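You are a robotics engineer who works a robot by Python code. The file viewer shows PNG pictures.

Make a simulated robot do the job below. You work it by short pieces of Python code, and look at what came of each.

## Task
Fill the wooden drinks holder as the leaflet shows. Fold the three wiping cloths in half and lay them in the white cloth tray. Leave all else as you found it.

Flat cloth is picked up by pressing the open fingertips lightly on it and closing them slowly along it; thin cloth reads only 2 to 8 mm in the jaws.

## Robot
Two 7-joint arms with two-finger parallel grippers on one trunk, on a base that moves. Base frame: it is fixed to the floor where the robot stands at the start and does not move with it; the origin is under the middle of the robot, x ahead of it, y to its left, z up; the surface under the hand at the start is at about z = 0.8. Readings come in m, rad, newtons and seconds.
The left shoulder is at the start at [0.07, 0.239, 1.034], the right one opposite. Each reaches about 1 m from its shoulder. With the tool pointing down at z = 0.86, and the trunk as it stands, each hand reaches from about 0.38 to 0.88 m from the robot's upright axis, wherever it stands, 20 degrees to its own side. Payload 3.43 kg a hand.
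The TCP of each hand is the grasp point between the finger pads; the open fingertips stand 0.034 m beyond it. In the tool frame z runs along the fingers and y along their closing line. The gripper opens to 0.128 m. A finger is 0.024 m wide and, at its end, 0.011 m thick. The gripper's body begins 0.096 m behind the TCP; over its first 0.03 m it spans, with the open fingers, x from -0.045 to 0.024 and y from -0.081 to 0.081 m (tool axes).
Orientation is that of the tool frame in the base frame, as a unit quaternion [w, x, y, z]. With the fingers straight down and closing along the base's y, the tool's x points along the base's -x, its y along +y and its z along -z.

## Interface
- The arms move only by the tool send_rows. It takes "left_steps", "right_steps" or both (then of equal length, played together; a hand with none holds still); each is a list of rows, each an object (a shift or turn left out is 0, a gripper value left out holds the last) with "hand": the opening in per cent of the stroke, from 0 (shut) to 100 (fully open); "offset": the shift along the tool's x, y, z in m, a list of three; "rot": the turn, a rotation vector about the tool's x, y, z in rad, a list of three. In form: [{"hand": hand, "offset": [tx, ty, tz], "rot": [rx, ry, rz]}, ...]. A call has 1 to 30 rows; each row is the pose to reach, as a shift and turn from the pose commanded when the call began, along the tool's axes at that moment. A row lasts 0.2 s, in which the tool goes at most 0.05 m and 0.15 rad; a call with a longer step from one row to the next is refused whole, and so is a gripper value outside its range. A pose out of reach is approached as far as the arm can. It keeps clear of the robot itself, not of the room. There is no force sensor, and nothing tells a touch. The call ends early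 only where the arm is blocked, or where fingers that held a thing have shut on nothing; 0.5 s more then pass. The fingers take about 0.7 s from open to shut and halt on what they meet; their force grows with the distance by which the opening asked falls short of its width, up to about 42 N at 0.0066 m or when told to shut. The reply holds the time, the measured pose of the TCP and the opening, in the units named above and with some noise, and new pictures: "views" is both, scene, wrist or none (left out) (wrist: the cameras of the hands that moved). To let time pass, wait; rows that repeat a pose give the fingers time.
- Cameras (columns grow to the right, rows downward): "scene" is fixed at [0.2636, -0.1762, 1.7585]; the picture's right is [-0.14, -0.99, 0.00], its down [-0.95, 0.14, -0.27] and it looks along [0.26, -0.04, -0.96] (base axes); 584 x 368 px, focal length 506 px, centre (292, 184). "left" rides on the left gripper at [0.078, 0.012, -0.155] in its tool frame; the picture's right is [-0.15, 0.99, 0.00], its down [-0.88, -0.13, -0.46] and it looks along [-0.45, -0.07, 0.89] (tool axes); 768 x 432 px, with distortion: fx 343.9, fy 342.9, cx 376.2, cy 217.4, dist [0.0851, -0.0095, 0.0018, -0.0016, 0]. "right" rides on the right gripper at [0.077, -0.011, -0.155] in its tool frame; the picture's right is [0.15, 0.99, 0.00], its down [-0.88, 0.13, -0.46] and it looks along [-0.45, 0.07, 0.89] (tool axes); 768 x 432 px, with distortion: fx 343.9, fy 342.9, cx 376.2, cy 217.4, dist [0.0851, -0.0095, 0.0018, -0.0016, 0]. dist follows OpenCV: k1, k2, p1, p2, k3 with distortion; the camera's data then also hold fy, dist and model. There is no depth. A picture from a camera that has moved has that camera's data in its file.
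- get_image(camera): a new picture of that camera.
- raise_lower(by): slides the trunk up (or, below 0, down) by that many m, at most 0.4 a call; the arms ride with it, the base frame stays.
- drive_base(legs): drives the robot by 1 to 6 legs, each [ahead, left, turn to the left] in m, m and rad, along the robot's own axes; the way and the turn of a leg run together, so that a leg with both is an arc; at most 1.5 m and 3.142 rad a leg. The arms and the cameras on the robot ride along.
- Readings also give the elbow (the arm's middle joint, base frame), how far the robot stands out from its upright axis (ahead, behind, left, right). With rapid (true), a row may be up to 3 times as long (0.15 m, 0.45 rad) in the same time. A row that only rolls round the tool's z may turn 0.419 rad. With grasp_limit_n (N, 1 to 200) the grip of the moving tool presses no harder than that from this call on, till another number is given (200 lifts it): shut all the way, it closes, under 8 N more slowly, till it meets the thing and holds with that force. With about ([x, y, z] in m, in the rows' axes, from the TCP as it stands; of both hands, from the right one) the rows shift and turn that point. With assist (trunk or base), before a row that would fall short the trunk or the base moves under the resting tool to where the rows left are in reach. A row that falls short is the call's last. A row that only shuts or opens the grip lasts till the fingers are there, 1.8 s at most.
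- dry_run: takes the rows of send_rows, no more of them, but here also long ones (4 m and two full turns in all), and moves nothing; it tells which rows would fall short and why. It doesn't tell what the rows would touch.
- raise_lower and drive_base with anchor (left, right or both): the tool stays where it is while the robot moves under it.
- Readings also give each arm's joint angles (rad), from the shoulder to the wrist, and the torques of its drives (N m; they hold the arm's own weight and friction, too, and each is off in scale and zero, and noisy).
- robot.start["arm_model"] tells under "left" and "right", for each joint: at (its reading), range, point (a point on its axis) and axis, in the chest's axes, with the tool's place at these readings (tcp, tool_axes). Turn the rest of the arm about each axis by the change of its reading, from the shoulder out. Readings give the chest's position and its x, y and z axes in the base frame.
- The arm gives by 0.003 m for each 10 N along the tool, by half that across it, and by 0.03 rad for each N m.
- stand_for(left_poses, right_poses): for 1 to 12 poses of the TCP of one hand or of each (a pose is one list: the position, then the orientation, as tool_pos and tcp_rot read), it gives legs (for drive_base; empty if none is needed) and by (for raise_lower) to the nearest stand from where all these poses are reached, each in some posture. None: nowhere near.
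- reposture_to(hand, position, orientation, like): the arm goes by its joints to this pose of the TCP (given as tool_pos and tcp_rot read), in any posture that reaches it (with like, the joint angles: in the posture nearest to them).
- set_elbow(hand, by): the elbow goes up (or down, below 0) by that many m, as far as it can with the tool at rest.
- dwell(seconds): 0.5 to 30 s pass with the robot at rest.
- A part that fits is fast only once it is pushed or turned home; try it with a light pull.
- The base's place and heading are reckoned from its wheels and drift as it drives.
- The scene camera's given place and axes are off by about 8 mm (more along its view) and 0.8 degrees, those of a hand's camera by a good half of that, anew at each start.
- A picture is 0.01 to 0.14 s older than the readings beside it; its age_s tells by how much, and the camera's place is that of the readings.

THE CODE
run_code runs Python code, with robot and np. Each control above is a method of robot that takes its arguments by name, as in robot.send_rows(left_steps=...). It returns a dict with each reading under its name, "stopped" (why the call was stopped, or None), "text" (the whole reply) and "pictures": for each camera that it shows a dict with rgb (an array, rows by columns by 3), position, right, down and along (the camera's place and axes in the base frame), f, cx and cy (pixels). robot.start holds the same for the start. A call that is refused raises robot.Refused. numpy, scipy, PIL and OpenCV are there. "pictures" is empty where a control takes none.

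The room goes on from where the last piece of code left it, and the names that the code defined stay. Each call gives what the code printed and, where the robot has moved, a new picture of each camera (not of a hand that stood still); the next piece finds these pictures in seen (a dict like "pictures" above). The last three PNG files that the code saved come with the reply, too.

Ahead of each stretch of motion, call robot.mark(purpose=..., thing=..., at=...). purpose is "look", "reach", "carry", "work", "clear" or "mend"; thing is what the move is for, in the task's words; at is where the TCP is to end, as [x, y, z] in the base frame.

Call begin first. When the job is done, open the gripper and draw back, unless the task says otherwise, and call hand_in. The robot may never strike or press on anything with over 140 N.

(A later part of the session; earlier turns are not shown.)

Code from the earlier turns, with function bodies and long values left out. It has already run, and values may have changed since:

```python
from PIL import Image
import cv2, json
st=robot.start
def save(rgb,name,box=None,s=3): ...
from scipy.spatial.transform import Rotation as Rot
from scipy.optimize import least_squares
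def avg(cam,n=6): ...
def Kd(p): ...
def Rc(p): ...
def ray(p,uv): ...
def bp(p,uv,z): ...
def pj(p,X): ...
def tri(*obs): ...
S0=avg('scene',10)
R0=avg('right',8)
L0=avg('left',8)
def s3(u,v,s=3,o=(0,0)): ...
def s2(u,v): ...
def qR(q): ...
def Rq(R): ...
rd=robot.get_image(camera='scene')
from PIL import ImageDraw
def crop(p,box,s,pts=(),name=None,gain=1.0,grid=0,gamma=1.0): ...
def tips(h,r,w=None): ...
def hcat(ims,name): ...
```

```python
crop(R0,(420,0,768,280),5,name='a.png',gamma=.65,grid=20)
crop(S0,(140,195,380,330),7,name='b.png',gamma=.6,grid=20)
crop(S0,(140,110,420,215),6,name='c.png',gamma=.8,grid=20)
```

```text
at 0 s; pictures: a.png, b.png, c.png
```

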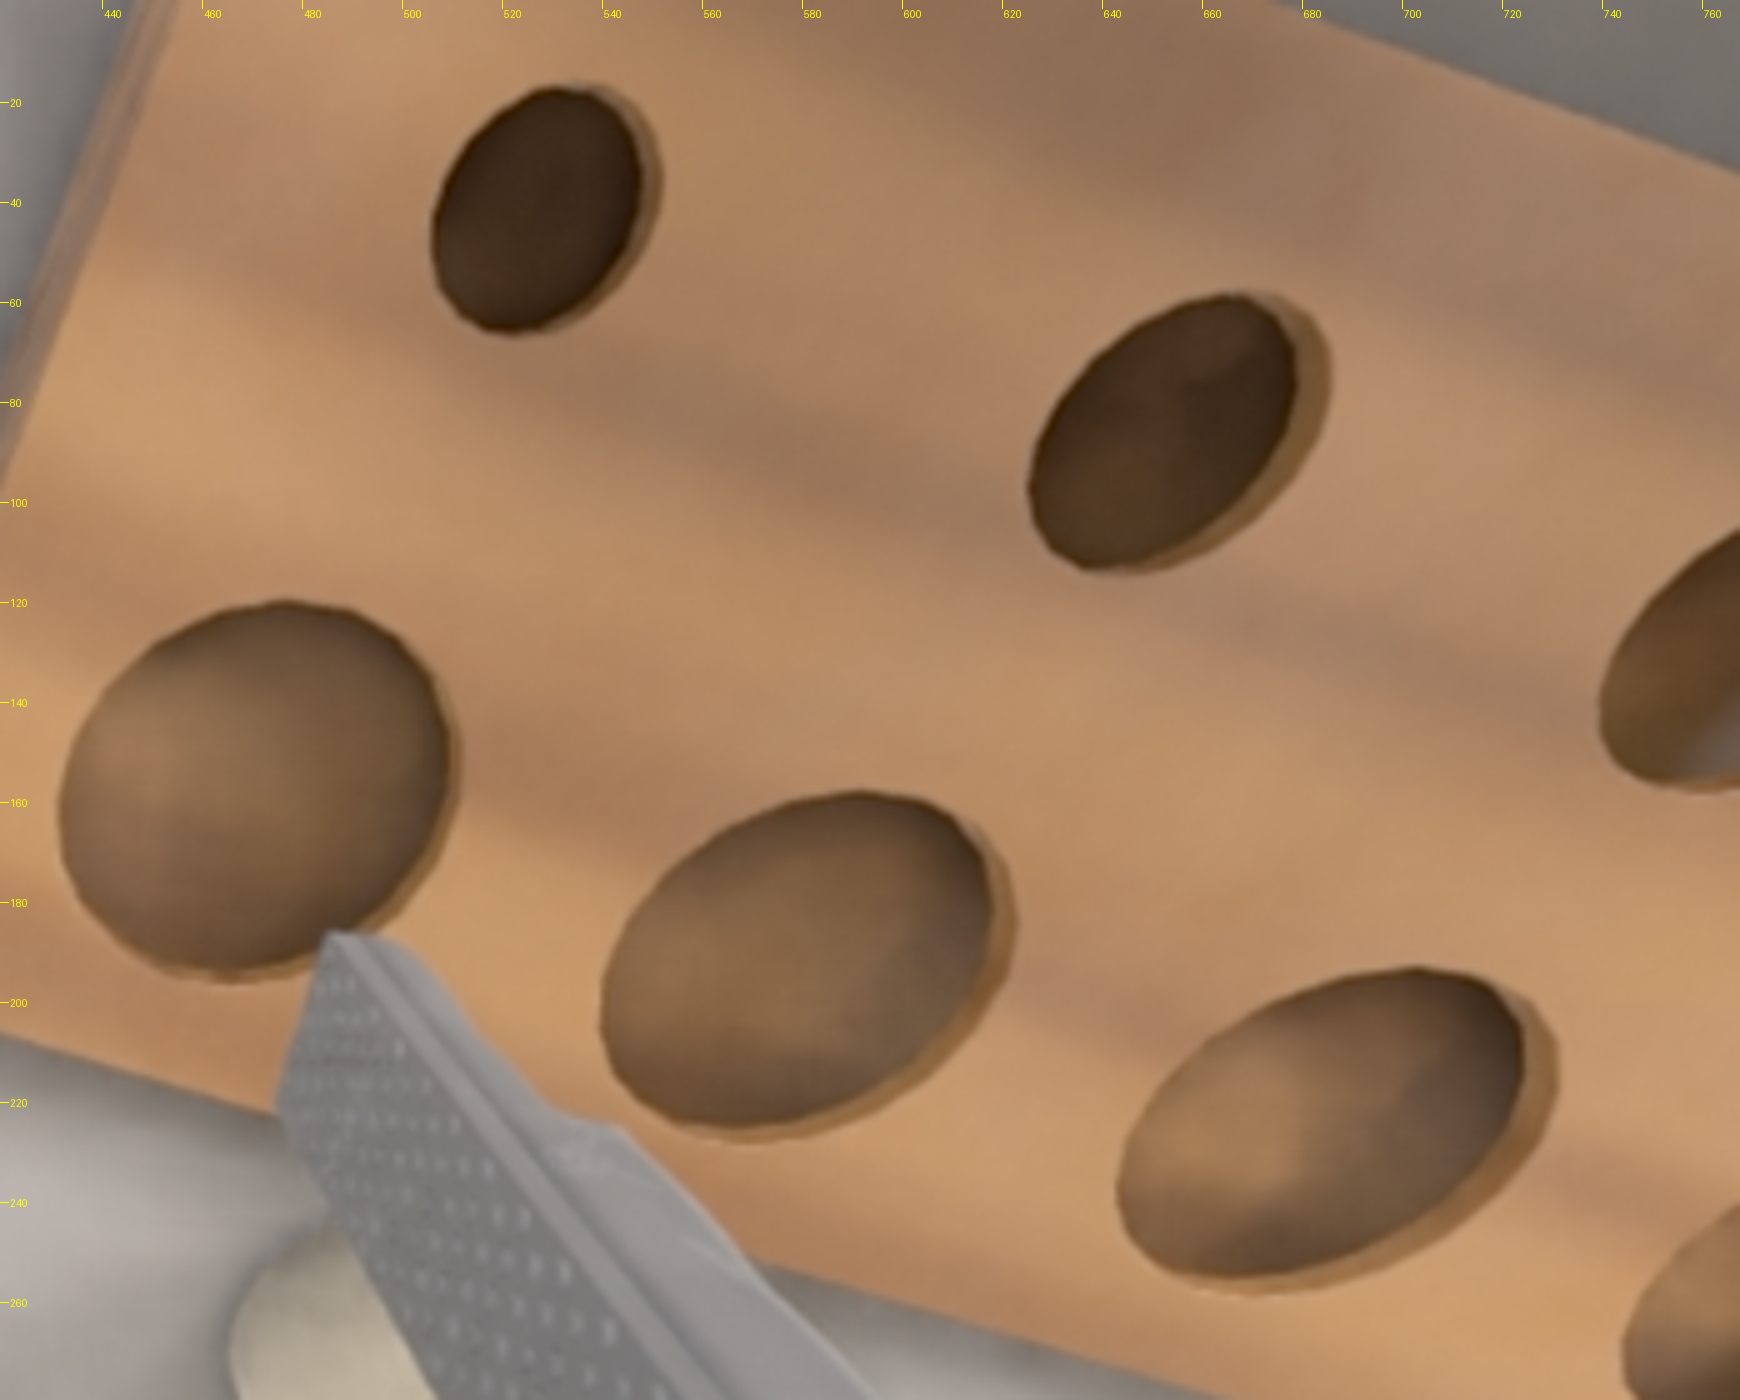

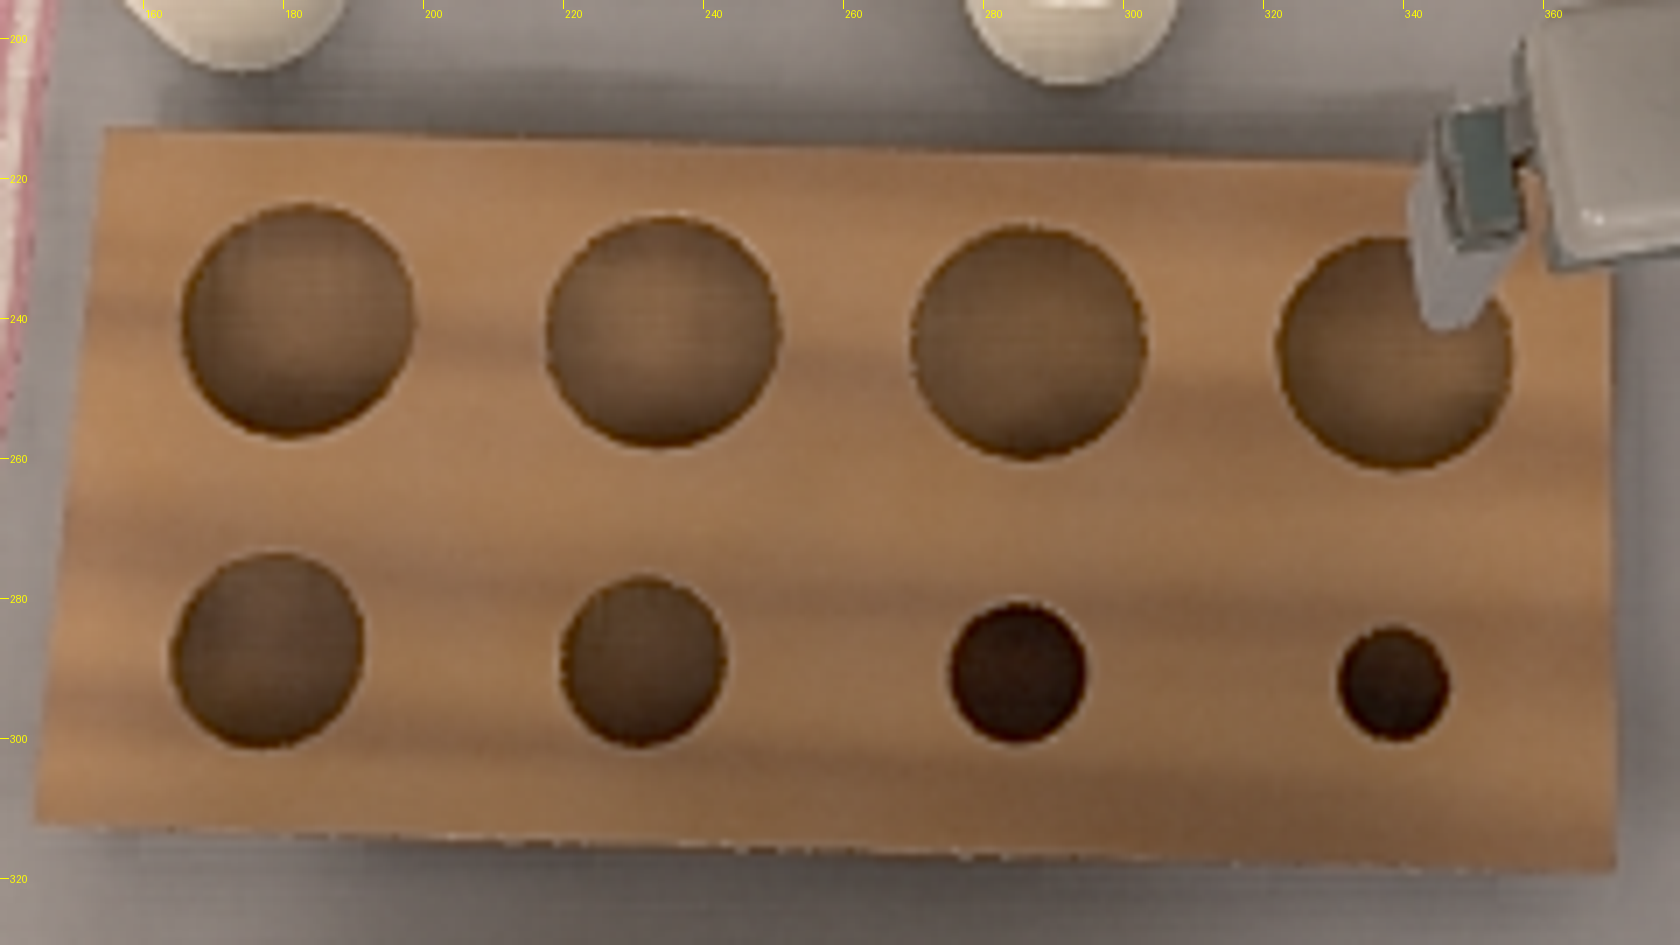

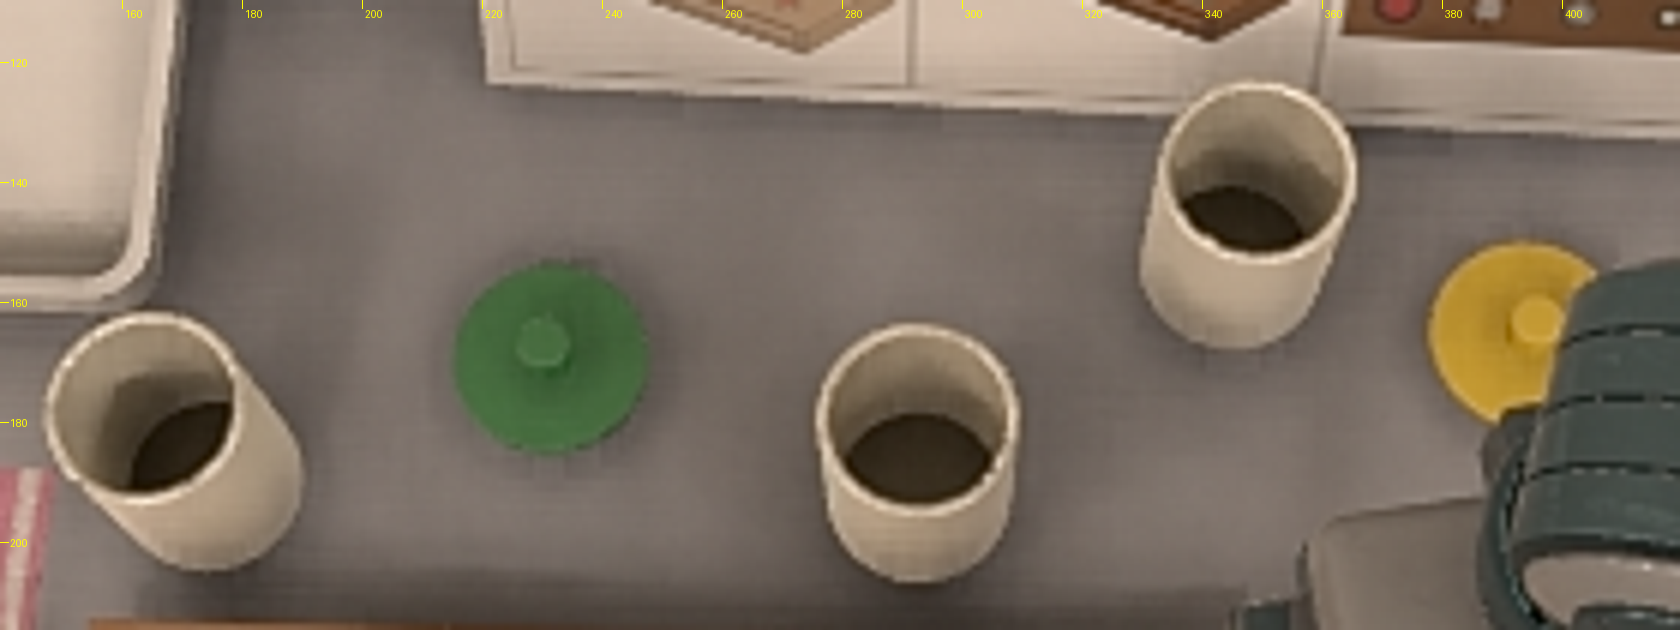

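```python
from scipy.ndimage import map_coordinates, gaussian_filter
CAL={'scene':np.zeros(6),'left':np.zeros(6),'right':np.zeros(6)}
S0['cam']='scene';R0['cam']='right';L0['cam']='left'
def cor(p,cal=None):
    d=(CAL if cal is None else cal)[p['cam']]
    R=Rc(p); U,_,Vt=np.linalg.svd(R); R=U@Vt
    q={k:v for k,v in p.items()}
    q['position']=np.array(p['position'])+R.T@d[:3]
    R2=Rot.from_rotvec(d[3:]).as_matrix()@R
    q['right'],q['down'],q['along']=R2
    return q
def ell_pts(c,a,b,ang,n=48,t0=0,t1=360):
    t=np.radians(np.linspace(t0,t1,n,endpoint=False)); ca,sa=np.cos(np.radians(ang)),np.sin(np.radians(ang))
    x=a*np.cos(t);y=b*np.sin(t)
    return np.c_[c[0]+ca*x-sa*y,c[1]+sa*x+ca*y]
def circ(c,r,n=48):
    t=np.linspace(0,2*np.pi,n,endpoint=False)
    return np.c_[c[0]+r*np.cos(t),c[1]+r*np.sin(t),np.full(n,c[2])]
def snap(p,uv,w=3,sign=0,ch=None,minc=3,sig=0.6):
    """move closed-contour points to strongest edge along normal. sign +1: brighter outside"""
    im=np.asarray(p['rgb'],float)
    c=uv.mean(0); tg=np.roll(uv,-1,0)-np.roll(uv,1,0); nr=np.c_[tg[:,1],-tg[:,0]]; nr/=np.linalg.norm(nr,axis=1,keepdims=True)
    if np.mean(np.sum(nr*(uv-c),1))<0: nr=-nr
    if sign!=0 or ch is not None:
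        chs=[gaussian_filter(im@np.array(ch if ch is not None else [.33,.34,.33]),sig)]
    else: chs=[gaussian_filter(im[...,i],sig) for i in range(3)]
    s=np.arange(-w,w+.01,.1); out=[];ok=[]
    H,W=im.shape[:2]
    for q,n in zip(uv,nr):
        P=q+s[:,None]*n
        if P[:,0].min()<1 or P[:,1].min()<1 or P[:,0].max()>W-2 or P[:,1].max()>H-2: out.append(q);ok.append(False);continue
        g=[(map_coordinates(I,(P+.5*n).T[::-1],order=1)-map_coordinates(I,(P-.5*n).T[::-1],order=1)) for I in chs]
        g=g[0]*sign if sign!=0 else np.sqrt(np.mean(np.square(g),0))
        g=gaussian_filter(g,3)
        i=np.argmax(g); out.append(P[i]); ok.append(g[i]>minc and 0<i<len(s)-1)
    return np.array(out),np.array(ok)
CO=[] # (view,feature,uv,weight)
PO=[] # (view,feature,uv,sigma)
KO=[] # (view,X,uv,sigma)
def fit_ell(p,c,a,b,ang,sign,ch=None,w=4,keep=None,n=60):
    uv=ell_pts(c,a,b,ang,n)
    for it,ww in enumerate((w,2,1.5)):
        e,ok=snap(p,uv,ww,sign,ch)
        if keep is not None: ok&=keep(e)
        (cx,cy),(A,B),an=cv2.fitEllipse(e[ok].astype(np.float32))
        uv=ell_pts((cx,cy),A/2,B/2,an,n)
    return e[ok]
allpts={'S':[],'R':[]}
for n,c,r in [('B1',(182,240.5),16.5),('B2',(234.3,242),16.5),('B3',(286.5,243.5),16.7),('B4',(339,245),16.7),('F1',(177.8,287.5),13.8),('F2',(231.5,289),12),('F3',(285,290.7),9.8),('F4',(338.7,292.3),8)]:
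    e=fit_ell(S0,c,r,r,0,1,w=2.5,keep=(lambda e:~((e[:,0]>339)&(e[:,1]<241))) if n=='B4' else None)
    CO.append((S0,n,e,1.));allpts['S']+=list(e)
for n,c,a,b,an in [('B4',(470.5,156.5),41,35,-35),('B3',(579,191),42,30,-32),('B2',(684,224),44,26,-28),('F4',(527,42),26,19,-60),('F3',(652,86),33,20,-47)]:
    e=fit_ell(R0,c,a,b,an,1,w=3,keep=(lambda e:~((e[:,0]>479)&(e[:,1]>181))) if n=='B4' else None)
    CO.append((R0,n,e,1.));allpts['R']+=list(e)
e=fit_ell(R0,(271.5,87),46,39,55,-1,ch=[1,-1,0]);CO.append((R0,'lidR',e,1.));allpts['R']+=list(e)
e=fit_ell(R0,(296.5,264),32,26,10,-1,ch=[1,0,-1]);CO.append((R0,'lidY',e,1.));allpts['R']+=list(e)
e=fit_ell(S0,(231.5,169),16,16,0,-1,ch=[-1,1,0],w=2.5);CO.append((S0,'lidG',e,1.));allpts['S']+=list(e)
e=fit_ell(S0,(394,165.5),16,15.5,0,-1,ch=[1,0,-1],w=2.5,keep=lambda e:(e[:,1]<153)|((e[:,0]<394)&(e[:,1]<177)));CO.append((S0,'lidY',e,1.));allpts['S']+=list(e)
e=fit_ell(S0,(425,248),16.5,16.5,0,-1,ch=[1,-1,0],w=2.5,keep=lambda e:((e[:,0]<421)&(e[:,1]>235))|((e[:,0]>435)&(e[:,1]<249)));CO.append((S0,'lidR',e,1.));allpts['S']+=list(e)
crop(R0,(200,0,768,300),3,allpts['R'],name='a.png')
crop(S0,(140,140,460,330),5,allpts['S'],name='b.png')
crop(S0,(165,0,235,115),10,name='c.png',grid=10,gamma=.8)
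```

```text
at 0 s; pictures: a.png, b.png, c.png
```

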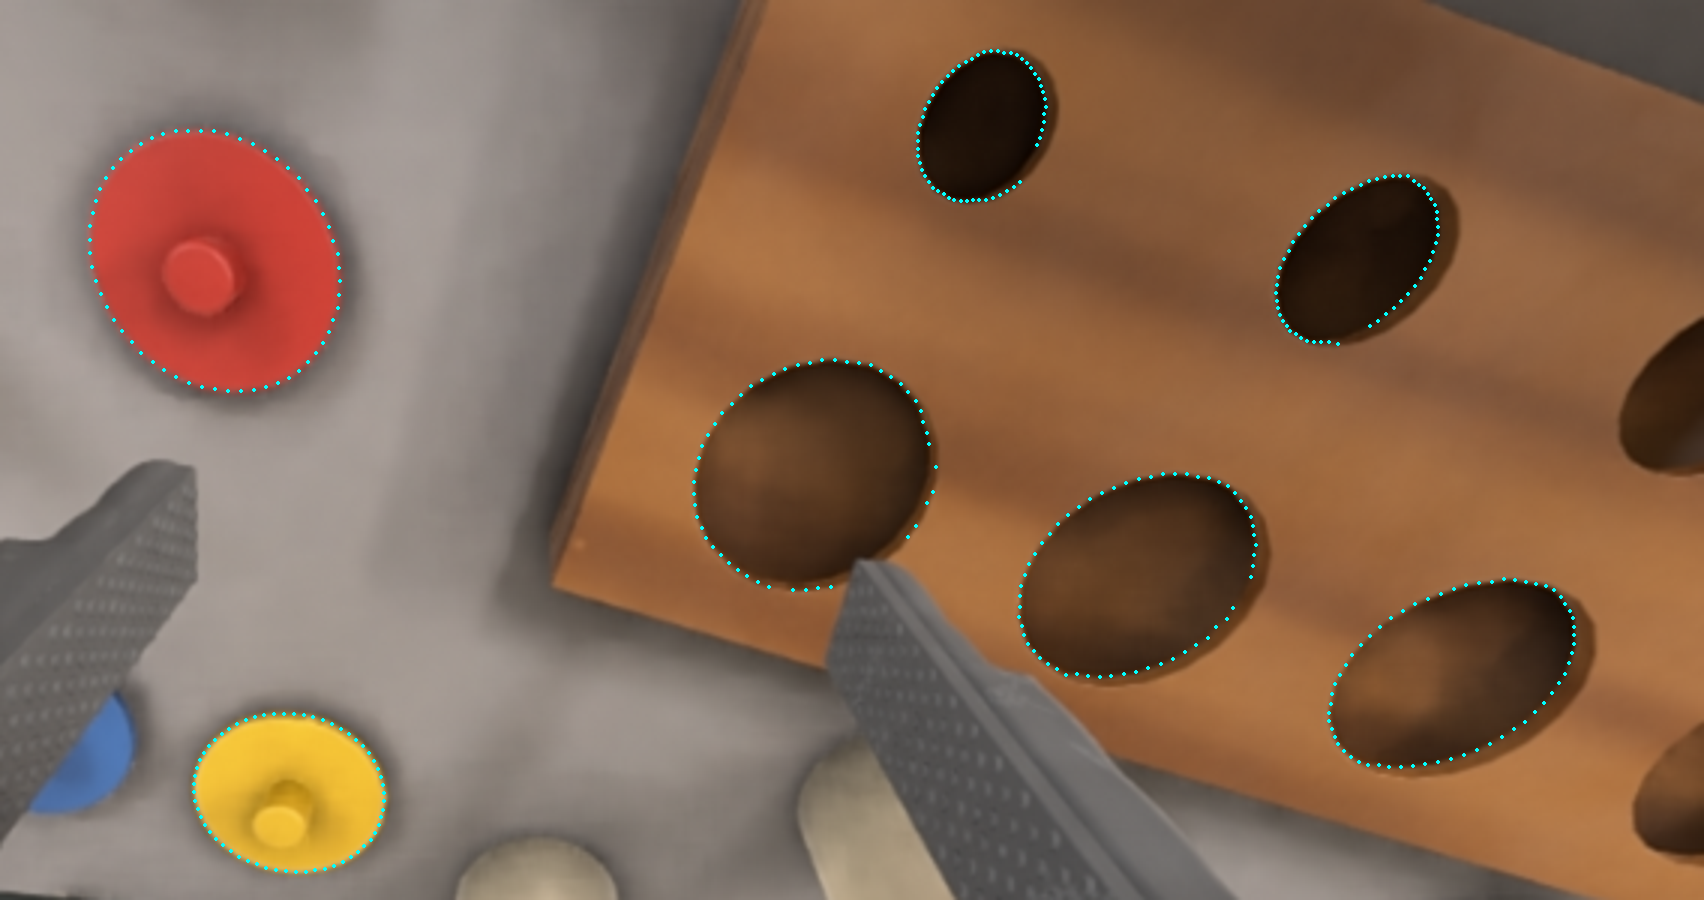

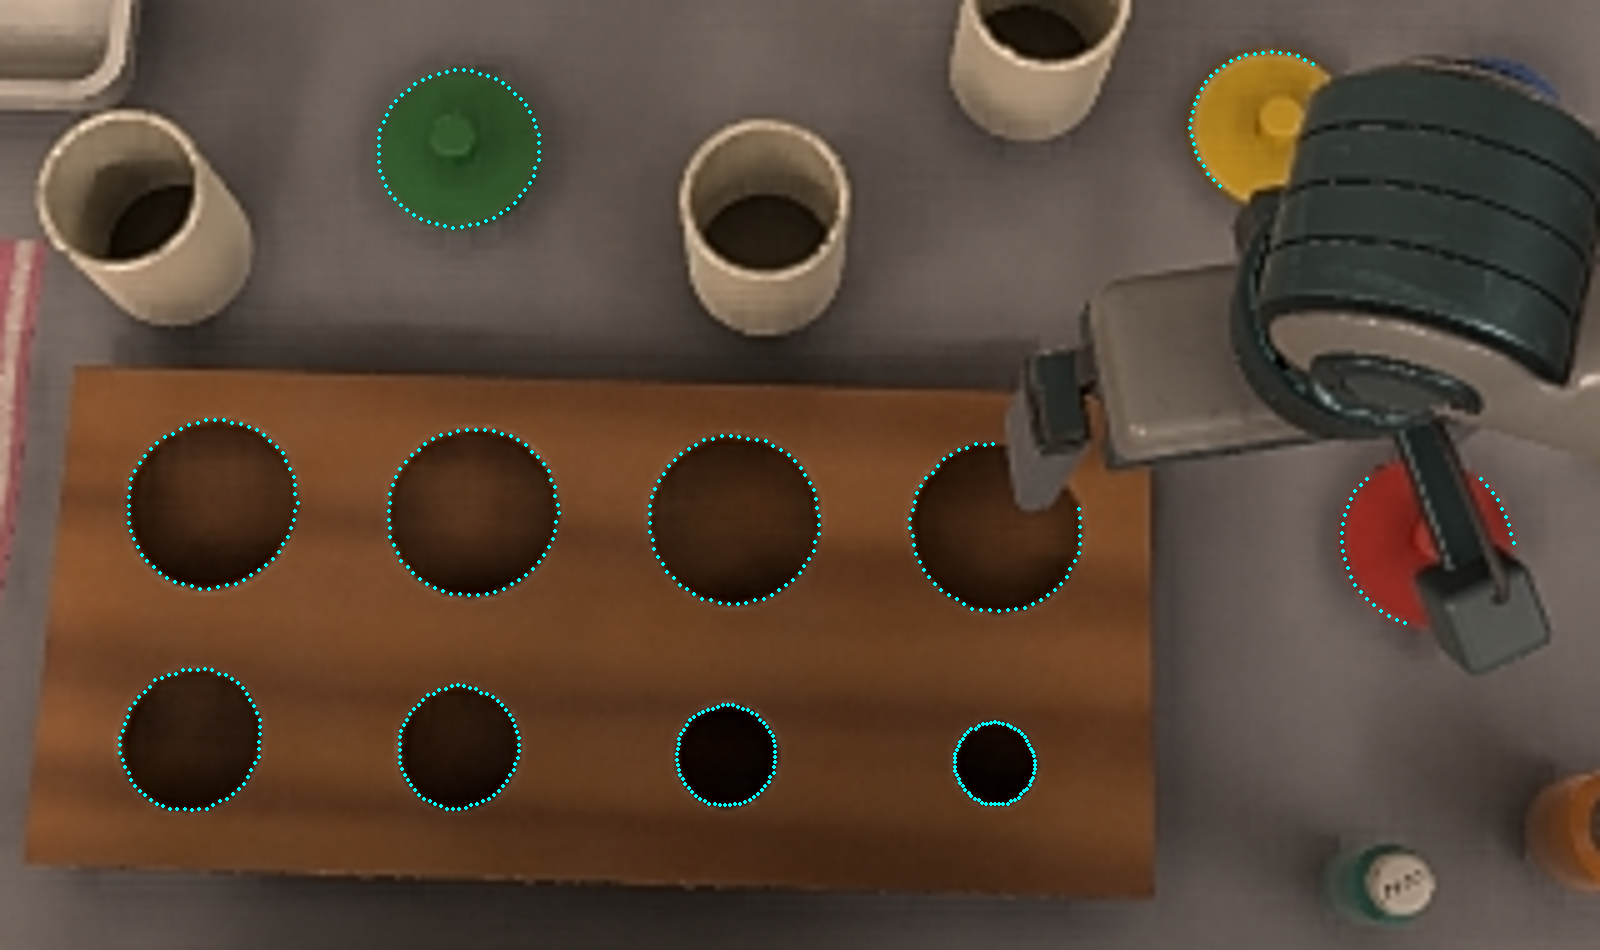

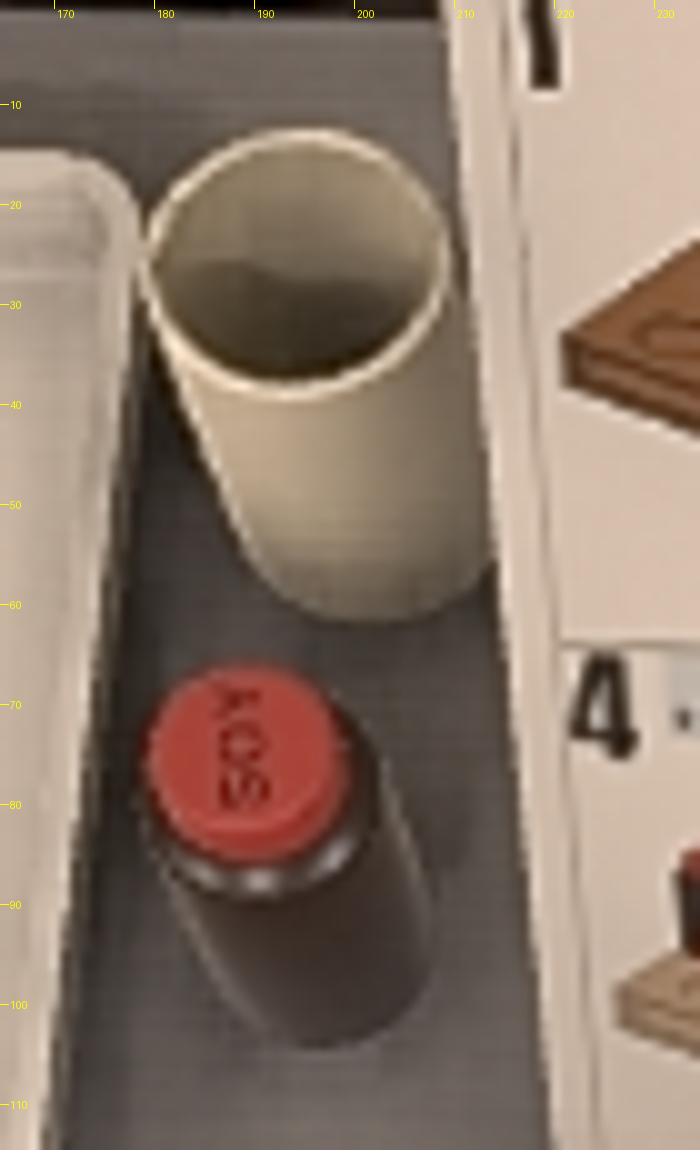

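```python
P={};FE={};PRI={}
def feat(n,c,r,zn=None,rn=None,tn=None,xyn=None,mode='c'):
    xyn=xyn or n; zn=zn or n+'.z'; rn=rn or n+'.r'
    FE[n]=(xyn+'.x',xyn+'.y',zn,rn,tn,mode)
    for k,v in zip(FE[n][:4],list(c)+[r]): P.setdefault(k,float(v))
def pnt(n,X):
    for k,v in zip('xyz',X): P.setdefault(n+'.'+k,float(v))
def C(n,PP=None):
    PP=PP or P
    if n in FE: return np.array([PP[k] for k in FE[n][:3]])
    return np.array([PP[n+'.'+k] for k in 'xyz'])
def Rr(n): return P[FE[n][3]]
def cres(q,n,uv,PP):
    f=FE[n];c=C(n,PP);r=PP[f[3]]
    rr=ray(q,uv);o=q['position']
    def d(z):
        t=(z-o[2])/rr[:,2];X=o+rr*t[:,None]
        return np.hypot(X[:,0]-c[0],X[:,1]-c[1])-r,t
    e,t=d(c[2])
    if f[4]:
        e2,_=d(c[2]-PP[f[4]]); e=np.maximum(e,e2) if f[5]=='hole' else np.minimum(e,e2)
    return e/t*q['f']
def solve(verbose=True,free=None,cams=('scene','left','right')):
    keys=[k for k in P if free is None or any(k.startswith(f) for f in free)]
    def unpack(x):
        PP=dict(P);PP.update(zip(keys,x[:len(keys)]));cal=dict(CAL)
        for i,c in enumerate(cams): cal[c]=x[len(keys)+6*i:len(keys)+6*i+6]
        return PP,cal
    def res(x,det=False):
        PP,cal=unpack(x);out=[];cache={};lab=[]
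        def cc(v):
            if id(v) not in cache: cache[id(v)]=cor(v,cal)
            return cache[id(v)]
        for v,n,uv,w in CO:
            if free is not None and not cams and not any(k in keys for k in FE[n][:4]): continue
            e=cres(cc(v),n,uv,PP);out.append(e*w/0.4/np.sqrt(max(1,len(e)/10)));lab.append((v['cam'],n,round(float(np.sqrt(np.mean(e**2))),2)))
        for v,n,uv,s in PO:
            e=pj(cc(v),C(n,PP))-uv;out.append(e/s);lab.append((v['cam'],n,np.round(e,1).tolist()))
        for v,X,uv,s in KO:
            e=pj(cc(v),X)-uv;out.append(e/s);lab.append((v['cam'],'K',np.round(e,1).tolist()))
        for c in cams:
            k=1 if c=='scene' else .55
            out.append(cal[c]/(k*np.array([.005,.005,.008,.008,.008,.008])))
        for k,(m,s) in PRI.items(): out.append([(PP[k]-m)/s])
        out.append((x[:len(keys)]-x0[:len(keys)])/0.2)
        if det: return lab
        return np.concatenate(out)
    x0=np.r_[[P[k] for k in keys],np.concatenate([CAL[c] for c in cams]) if cams else []]
    s=least_squares(res,x0,loss='soft_l1',x_scale=0.001,max_nfev=40)
    PP,cal=unpack(s.x);P.update(PP);CAL.update(cal)
    cov=np.linalg.pinv(s.jac.T@s.jac);global SD;SD=dict(zip(keys,np.sqrt(np.diag(cov))))
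    if verbose: print(res(s.x,True)); print({c:CAL[c] for c in CAL})
def show(*ns):
    for n in ns:
        ks=FE[n][:4] if n in FE else [n+'.'+k for k in 'xyz']
        print(n,np.array([P[k] for k in ks]),'sd mm',np.round([1000*SD.get(k,0) for k in ks],1))
P['plate.t']=0.005;P['lid.t']=0.003;PRI['lid.t']=(0.003,0.001)
for v,n,uv,w in CO:
    if n in FE: continue
    if n[0] in 'BF':
        X=bp(v,uv,0.85);c=X.mean(0);feat(n,c,np.linalg.norm(X-c,axis=1).mean(),zn='top.z',rn='B.r' if n[0]=='B' else None,tn='plate.t',mode='hole')
    else:
        X=bp(v,uv,0.81);c=X.mean(0);feat(n,c,0.031,zn='lid.z',rn='lid.r',tn='lid.t',mode='disc')
dbg=[]
for n,c,a,b,an,keep in [('cupA',(163.5,177.5),16.5,15.5,-40,lambda e:(e[:,0]-163.5)*.6+(e[:,1]-177.5)*.8<2),('cupB',(292.5,179.7),16.7,16,0,lambda e:e[:,1]<182),('cupC',(349.5,138),16.2,14.7,0,lambda e:(e[:,1]>133)&(e[:,1]<142)|(e[:,1]<128)),('cupD',(194,26),15.5,13.5,0,lambda e:(e[:,1]<26)&(e[:,0]>182)&(e[:,0]<208))]:
    uv=ell_pts(c,a,b,an,60); e,ok=snap(S0,uv,1.5,-1); ok&=keep(e)
    feat(n,bp(S0,c,.89),.029,zn='cup.z',rn='cup.r');CO.append((S0,n,e[ok],1.));dbg+=list(e[ok])
for n,c,a,b,keep in [('cupA',(174.5,189.5),15,15,lambda e:(e[:,0]-174.5)*.65+(e[:,1]-189.5)*.75>3),('cupB',(292.5,192),15,14.5,lambda e:e[:,1]>195),('cupC',(345,153.5),15,14,lambda e:e[:,1]>156),('cupD',(201,50),13.5,11.5,lambda e:(e[:,1]>54)&(e[:,0]<212))]:
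    uv=ell_pts(c,a,b,0,60); e,ok=snap(S0,uv,2,-1); ok&=keep(e)
    feat(n+'b',bp(S0,c,.80),.028,zn='table.z',rn='cupb.r',xyn=n);CO.append((S0,n+'b',e[ok],1.));dbg+=list(e[ok])
dbr=[]
for n,c,a,b,an,keep in [('cupC',(379,303),27,24,0,lambda e:e[:,1]<297),('cupA',(698,327),37,25,-10,lambda e:(e[:,0]-698)*-.6+(e[:,1]-327)*-.8>6),('cupB',(498,270),32,26,-10,lambda e:(e[:,0]<485)&(e[:,1]<274))]:
    uv=ell_pts(c,a,b,an,60); e,ok=snap(R0,uv,3,-1,ch=[1,0,-1],minc=1); ok&=keep(e)
    CO.append((R0,n+'b',e[ok],.5));dbr+=list(e[ok])
def tipX(h,r,sx,sy,w=None):
    w=r[h+'_width'] if w is None else w
    return np.array(r[h+'_tool_pos'])+qR(r[h+'_tcp_rot'])@np.array([sx*0.0115,sy*w/2,0.034])
for v,h,l in [(R0,'right',[(-1,-1,265.5,193),(1,-1,264.7,155),(-1,1,474,220),(1,1,485,185.7)]),(L0,'left',[(-1,-1,282.3,225),(1,-1,271.5,190.8),(-1,1,488.8,198),(1,1,489.3,161.3)]),(S0,'left',[(-1,1,66.3,87.8),(1,1,66.8,100.2),(1,-1,139.7,90.5)])]:
    for sx,sy,u,vv in l: KO.append((v,tipX(h,st,sx,sy),np.array([u,vv]),1.0 if v is not S0 else .6))
KO.append((S0,tipX('right',st,1,1),np.array([350.3,241.0]),1.5))
pnt('soycap',(0.7545,-0.0446,0.88));PO+=[(S0,'soycap',np.array([189.2,75.0]),.7),(L0,'soycap',np.array(s2(403,462)),1.5)]
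pnt('leafc',(0.676,-0.087,0.8));PO+=[(S0,'leafc',np.array([221,123.6]),.5),(L0,'leafc',np.array(s2(327,247)),1.)]
pnt('knobY',(0.53,-0.41,0.82));PO+=[(S0,'knobY',np.array([395.5,163]),.5),(R0,'knobY',np.array([293.2,275.2]),.7)]
PRI['table.z']=(0.8,0.01)
solve()
show('B1','B2','B3','B4','F1','F2','F3','F4','lidR','lidY','lidG','cupA','cupB','cupC','cupD','cupAb','soycap','leafc','knobY');print(P['plate.t'])
crop(S0,(140,0,380,215),6,dbg,name='a.png');crop(R0,(330,220,768,432),3.5,dbr,name='b.png')
```

```text
[('scene', 'B1', 0.2), ('scene', 'B2', 0.17), ('scene', 'B3', 0.16), ('scene', 'B4', 0.19), ('scene', 'F1', 0.18), ('scene', 'F2', 0.15), ('scene', 'F3', 0.18), ('scene', 'F4', 0.17), ('right', 'B4', 0.99), ('right', 'B3', 0.28), ('right', 'B2', 0.2), ('right', 'F4', 0.49), ('right', 'F3', 0.25), ('right', 'lidR', 0.11), ('right', 'lidY', 0.12), ('scene', 'lidG', 0.13), ('scene', 'lidY', 0.13), ('scene', 'lidR', 0.11), ('scene', 'cupA', 0.12), ('scene', 'cupB', 0.12), ('scene', 'cupC', 0.18), ('scene', 'cupD', 0.14), ('scene', 'cupAb', 0.13), ('scene', 'cupBb', 0.12), ('scene', 'cupCb', 0.19), ('scene', 'cupDb', 0.18), ('right', 'cupCb', 0.22), ('right', 'cupAb', 0.2), ('right', 'cupBb', 0.12), ('scene', 'soycap', [0.0, 0.3]), ('left', 'soycap', [0.0, 0.5]), ('scene', 'leafc', [-0.0, 0.0]), ('left', 'leafc', [-0.0, 0.1]), ('scene', 'knobY', [0.2, -0.1]), ('right', 'knobY', [0.2, -0.0]), ('right', 'K', [-0.4, -0.4]), ('right', 'K', [0.2, 0.3]), ('right', 'K', [0.1, -0.1]), ('right', 'K', [-0.0, 0.1]), ('left', 'K', [-0.3, -0.3]), ('left', 'K', [0.0, 0.3]), ('left', 'K', [0.2, -0.3]), ('left', 'K', [-0.1, -0.1]), ('scene', 'K', [0.3, 0.3]), ('scene', 'K', [0.1, -0.4]), ('scene', 'K', [-0.8, -0.2]), ('scene', 'K', [0.0, -0.1])]
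{'scene': array([-0.0038,  0.0006, -0.0002,  0.0043,  0.0064, -0.0021]), 'left': array([-0.0027, -0.0024, -0.0039, -0.0005,  0.001 ,  0.0024]), 'right': array([-0.0004, -0.0017, -0.0006,  0.003 , -0.0036, -0.0015])}
B1 [0.4358 0.0137 0.8376 0.0313] sd mm [0.7 0.8 1.3 0.1]
B2 [ 0.4189 -0.081   0.8376  0.0313] sd mm [0.6 0.7 1.3 0.1]
B3 [ 0.4023 -0.1759  0.8376  0.0313] sd mm [0.6 0.5 1.3 0.1]
B4 [ 0.386  -0.2703  0.8376  0.0313] sd mm [0.5 0.4 1.3 0.1]
F1 [0.3517 0.0285 0.8376 0.0253] sd mm [0.7 0.9 1.3 0.2]
F2 [ 0.3352 -0.0664  0.8376  0.0216] sd mm [0.6 0.8 1.3 0.2]
F3 [ 0.3186 -0.1611  0.8376  0.018 ] sd mm [0.5 0.6 1.3 0.1]
F4 [ 0.3022 -0.2557  0.8376  0.0147] sd mm [0.5 0.5 1.3 0.1]
lidR [ 0.3607 -0.4331  0.8068  0.0318] sd mm [0.6 0.5 1.7 0.2]
lidY [ 0.5289 -0.4076  0.8068  0.0318] sd mm [0.9 0.5 1.7 0.2]
lidG [ 0.5677 -0.0888  0.8068  0.0318] sd mm [0.9 0.7 1.7 0.2]
cupA [0.5437 0.0262 0.8863 0.0304] sd mm [0.9 0.8 1.7 0.3]
cupB [ 0.5067 -0.2022  0.8863  0.0304] sd mm [0.8 0.5 1.7 0.3]
cupC [ 0.5693 -0.3162  0.8863  0.0304] sd mm [0.9 0.5 1.7 0.3]
cupD [ 0.8436 -0.0564  0.8863  0.0304] sd mm [1.4 0.8 1.7 0.3]
cupAb [0.5437 0.0262 0.7999 0.0299] sd mm [0.9 0.8 1.6 0.3]
soycap [ 0.742  -0.0367  0.8811] sd mm [1.6 1.2 2.6]
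leafc [ 0.6682 -0.0786  0.8015] sd mm [1.1 1.  2.4]
knobY [ 0.5286 -0.4071  0.8232] sd mm [1.8 0.9 3. ]
0.004977691759417541
at 0 s; pictures: a.png, b.png
```

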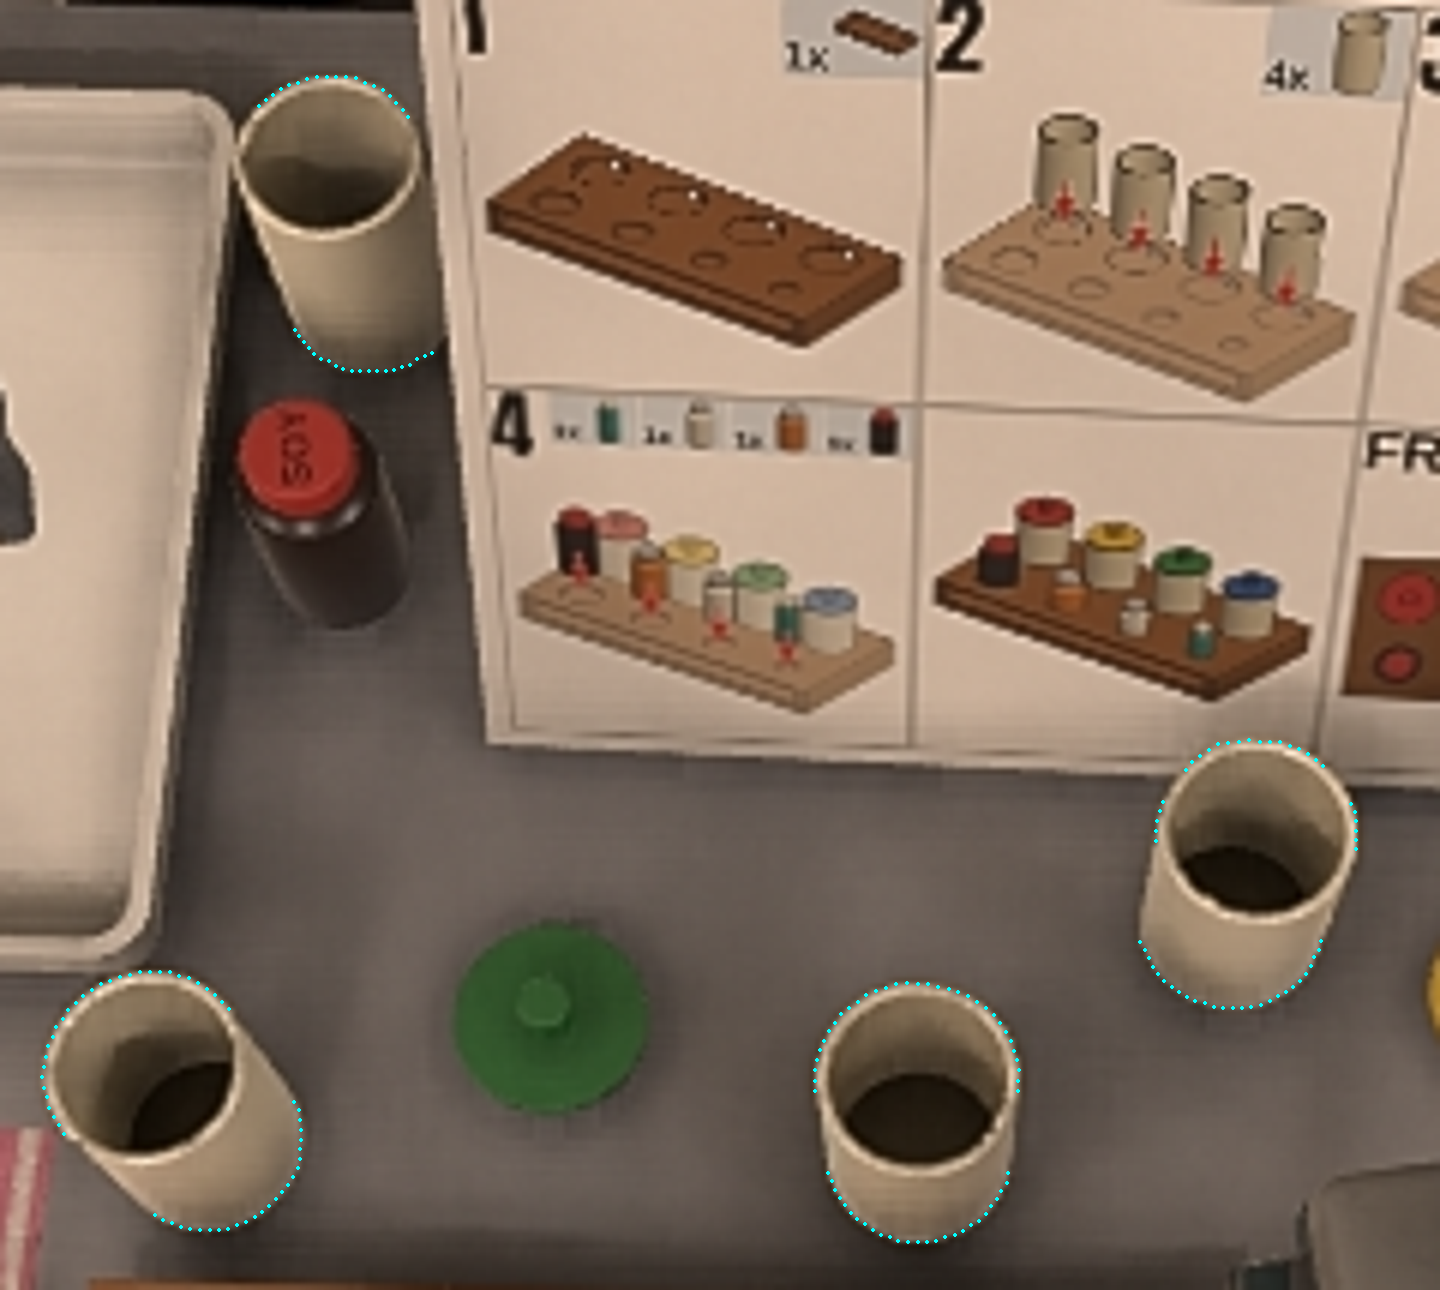

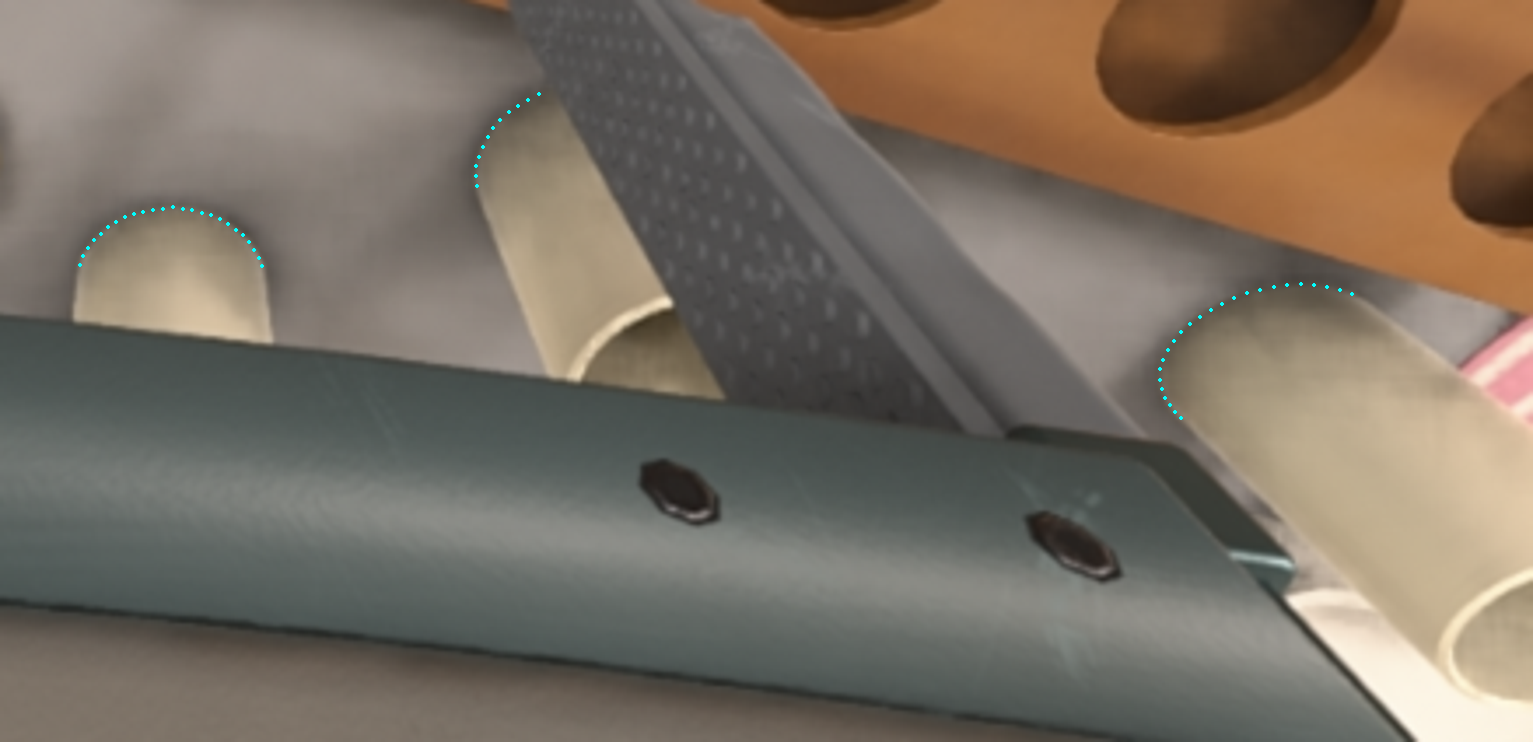

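```python
YAW=np.radians(-9.95)
e1=np.array([np.cos(YAW),np.sin(YAW),0]);e2=np.array([-np.sin(YAW),np.cos(YAW),0]);ez=np.array([0,0,1.])
def T(X): X=np.array(X);return np.array([X@e1,X@e2,X[2]])
def B(a,b,z): return a*e1+b*e2+z*ez
Sc,Lc,Rcc=cor(S0),cor(L0),cor(R0)
nS=np.cross(*ray(Sc,[(221,123.6),(209,1)]));
for uv in [s2(327,247),s2(170,535),s2(5,835)]:
    r=ray(Lc,uv)[0];t=(Sc['position']-Lc['position'])@nS/(r@nS);X=Lc['position']+t*r;print(X,T(X),pj(Sc,X))
a=C('leafc');d=X-a;d/=np.linalg.norm(d);print('dir',T(d))
for L in (0.2,0.25,0.28,0.3): print(L,T(a+L*d),pj(Sc,a+L*d))
b=bp(Sc,s3(1288,402),0.8015);print('right corner',b,T(b),np.linalg.norm(b-a))
for L in (0.2,0.25,0.28,0.3): print(L,T(b+L*d),pj(Sc,b+L*d))
for n in ['cupA','cupB','cupC','cupD','soycap','B1','B4','F1']: print(n,T(C(n)))
for z in (0.82,0.83,0.84):
  print(z,[T(bp(Sc,s3(*uv),z)) for uv in [(500,440),(535,80),(250,475),(300,40)]],[T(bp(Lc,s2(*uv),z)) for uv in [(518,90),(575,630),(950,38),(1410,110)]])
for i in range(4):
    r=robot.get_image(camera='left');print([r[k] for k in r if 'left_t' in k or 'width' in k],r['pictures']['left']['position'],r['pictures']['left']['along'],list(r.keys()))
```

```text
[ 0.6682 -0.0786  0.8014] [0.6717 0.038  0.8014] [221.0056 123.6573]
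[ 0.7372 -0.0924  0.9234] [0.7421 0.0363 0.9234] [215.042   62.7294]
[ 0.7806 -0.1006  0.9952] [0.7862 0.0358 0.9952] [210.7621  19.0028]
dir [ 0.5088 -0.0102  0.8608]
0.2 [0.7735 0.036  0.9737] [212.0772  32.452 ]
0.25 [0.7989 0.0355 1.0167] [209.3918   4.9889]
0.28 [0.8142 0.0352 1.0425] [207.6722 -12.5961]
0.3 [0.8244 0.035  1.0598] [206.4769 -24.8201]
right corner [ 0.5857 -0.4909  0.8015] [ 0.6617 -0.3823  0.8015] 0.4204573974095538
0.2 [ 0.7635 -0.3843  0.9737] [453.0612  43.181 ]
0.25 [ 0.7889 -0.3848  1.0167] [460.3213  15.8787]
0.28 [ 0.8042 -0.3851  1.0425] [464.9731  -1.6151]
0.3 [ 0.8143 -0.3853  1.0597] [468.2082 -13.7811]
cupA [0.531  0.1197 0.8863]
cupB [ 0.534  -0.1116  0.8863]
cupC [ 0.6154 -0.2131  0.8863]
cupD [0.8407 0.0903 0.8863]
soycap [0.7372 0.0921 0.8811]
B1 [0.4268 0.0888 0.8376]
B4 [ 0.4269 -0.1996  0.8376]
F1 [0.3415 0.0889 0.8376]
0.82 [array([0.6136, 0.1393, 0.82  ]), array([0.8809, 0.1403, 0.82  ]), array([0.5849, 0.3003, 0.82  ]), array([0.9086, 0.3098, 0.82  ])] [array([0.6043, 0.1361, 0.82  ]), array([0.8797, 0.1331, 0.82  ]), array([0.5823, 0.3003, 0.82  ]), array([0.6063, 0.4759, 0.82  ])]
0.83 [array([0.6101, 0.1365, 0.83  ]), array([0.8746, 0.1374, 0.83  ]), array([0.5818, 0.2958, 0.83  ]), array([0.902 , 0.3052, 0.83  ])] [array([0.6041, 0.1391, 0.83  ]), array([0.8705, 0.1361, 0.83  ]), array([0.5828, 0.2979, 0.83  ]), array([0.606 , 0.4678, 0.83  ])]
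0.84 [array([0.6067, 0.1337, 0.84  ]), array([0.8683, 0.1346, 0.84  ]), array([0.5786, 0.2913, 0.84  ]), array([0.8954, 0.3006, 0.84  ])] [array([0.6039, 0.1421, 0.84  ]), array([0.8612, 0.1392, 0.84  ]), array([0.5833, 0.2955, 0.84  ]), array([0.6057, 0.4596, 0.84  ])]
[] [0.632  0.1221 1.1221] [ 0.4485 -0.0647 -0.8915] ['stopped', 'text', 'taken', 'pictures']
[] [0.632  0.1221 1.1221] [ 0.4485 -0.0647 -0.8915] ['stopped', 'text', 'taken', 'pictures']
[] [0.632  0.1221 1.1221] [ 0.4485 -0.0647 -0.8915] ['stopped', 'text', 'taken', 'pictures']
[] [0.632  0.1221 1.1221] [ 0.4485 -0.0647 -0.8915] ['stopped', 'text', 'taken', 'pictures']
at 0 s; pictures: none, as the robot has not moved
```

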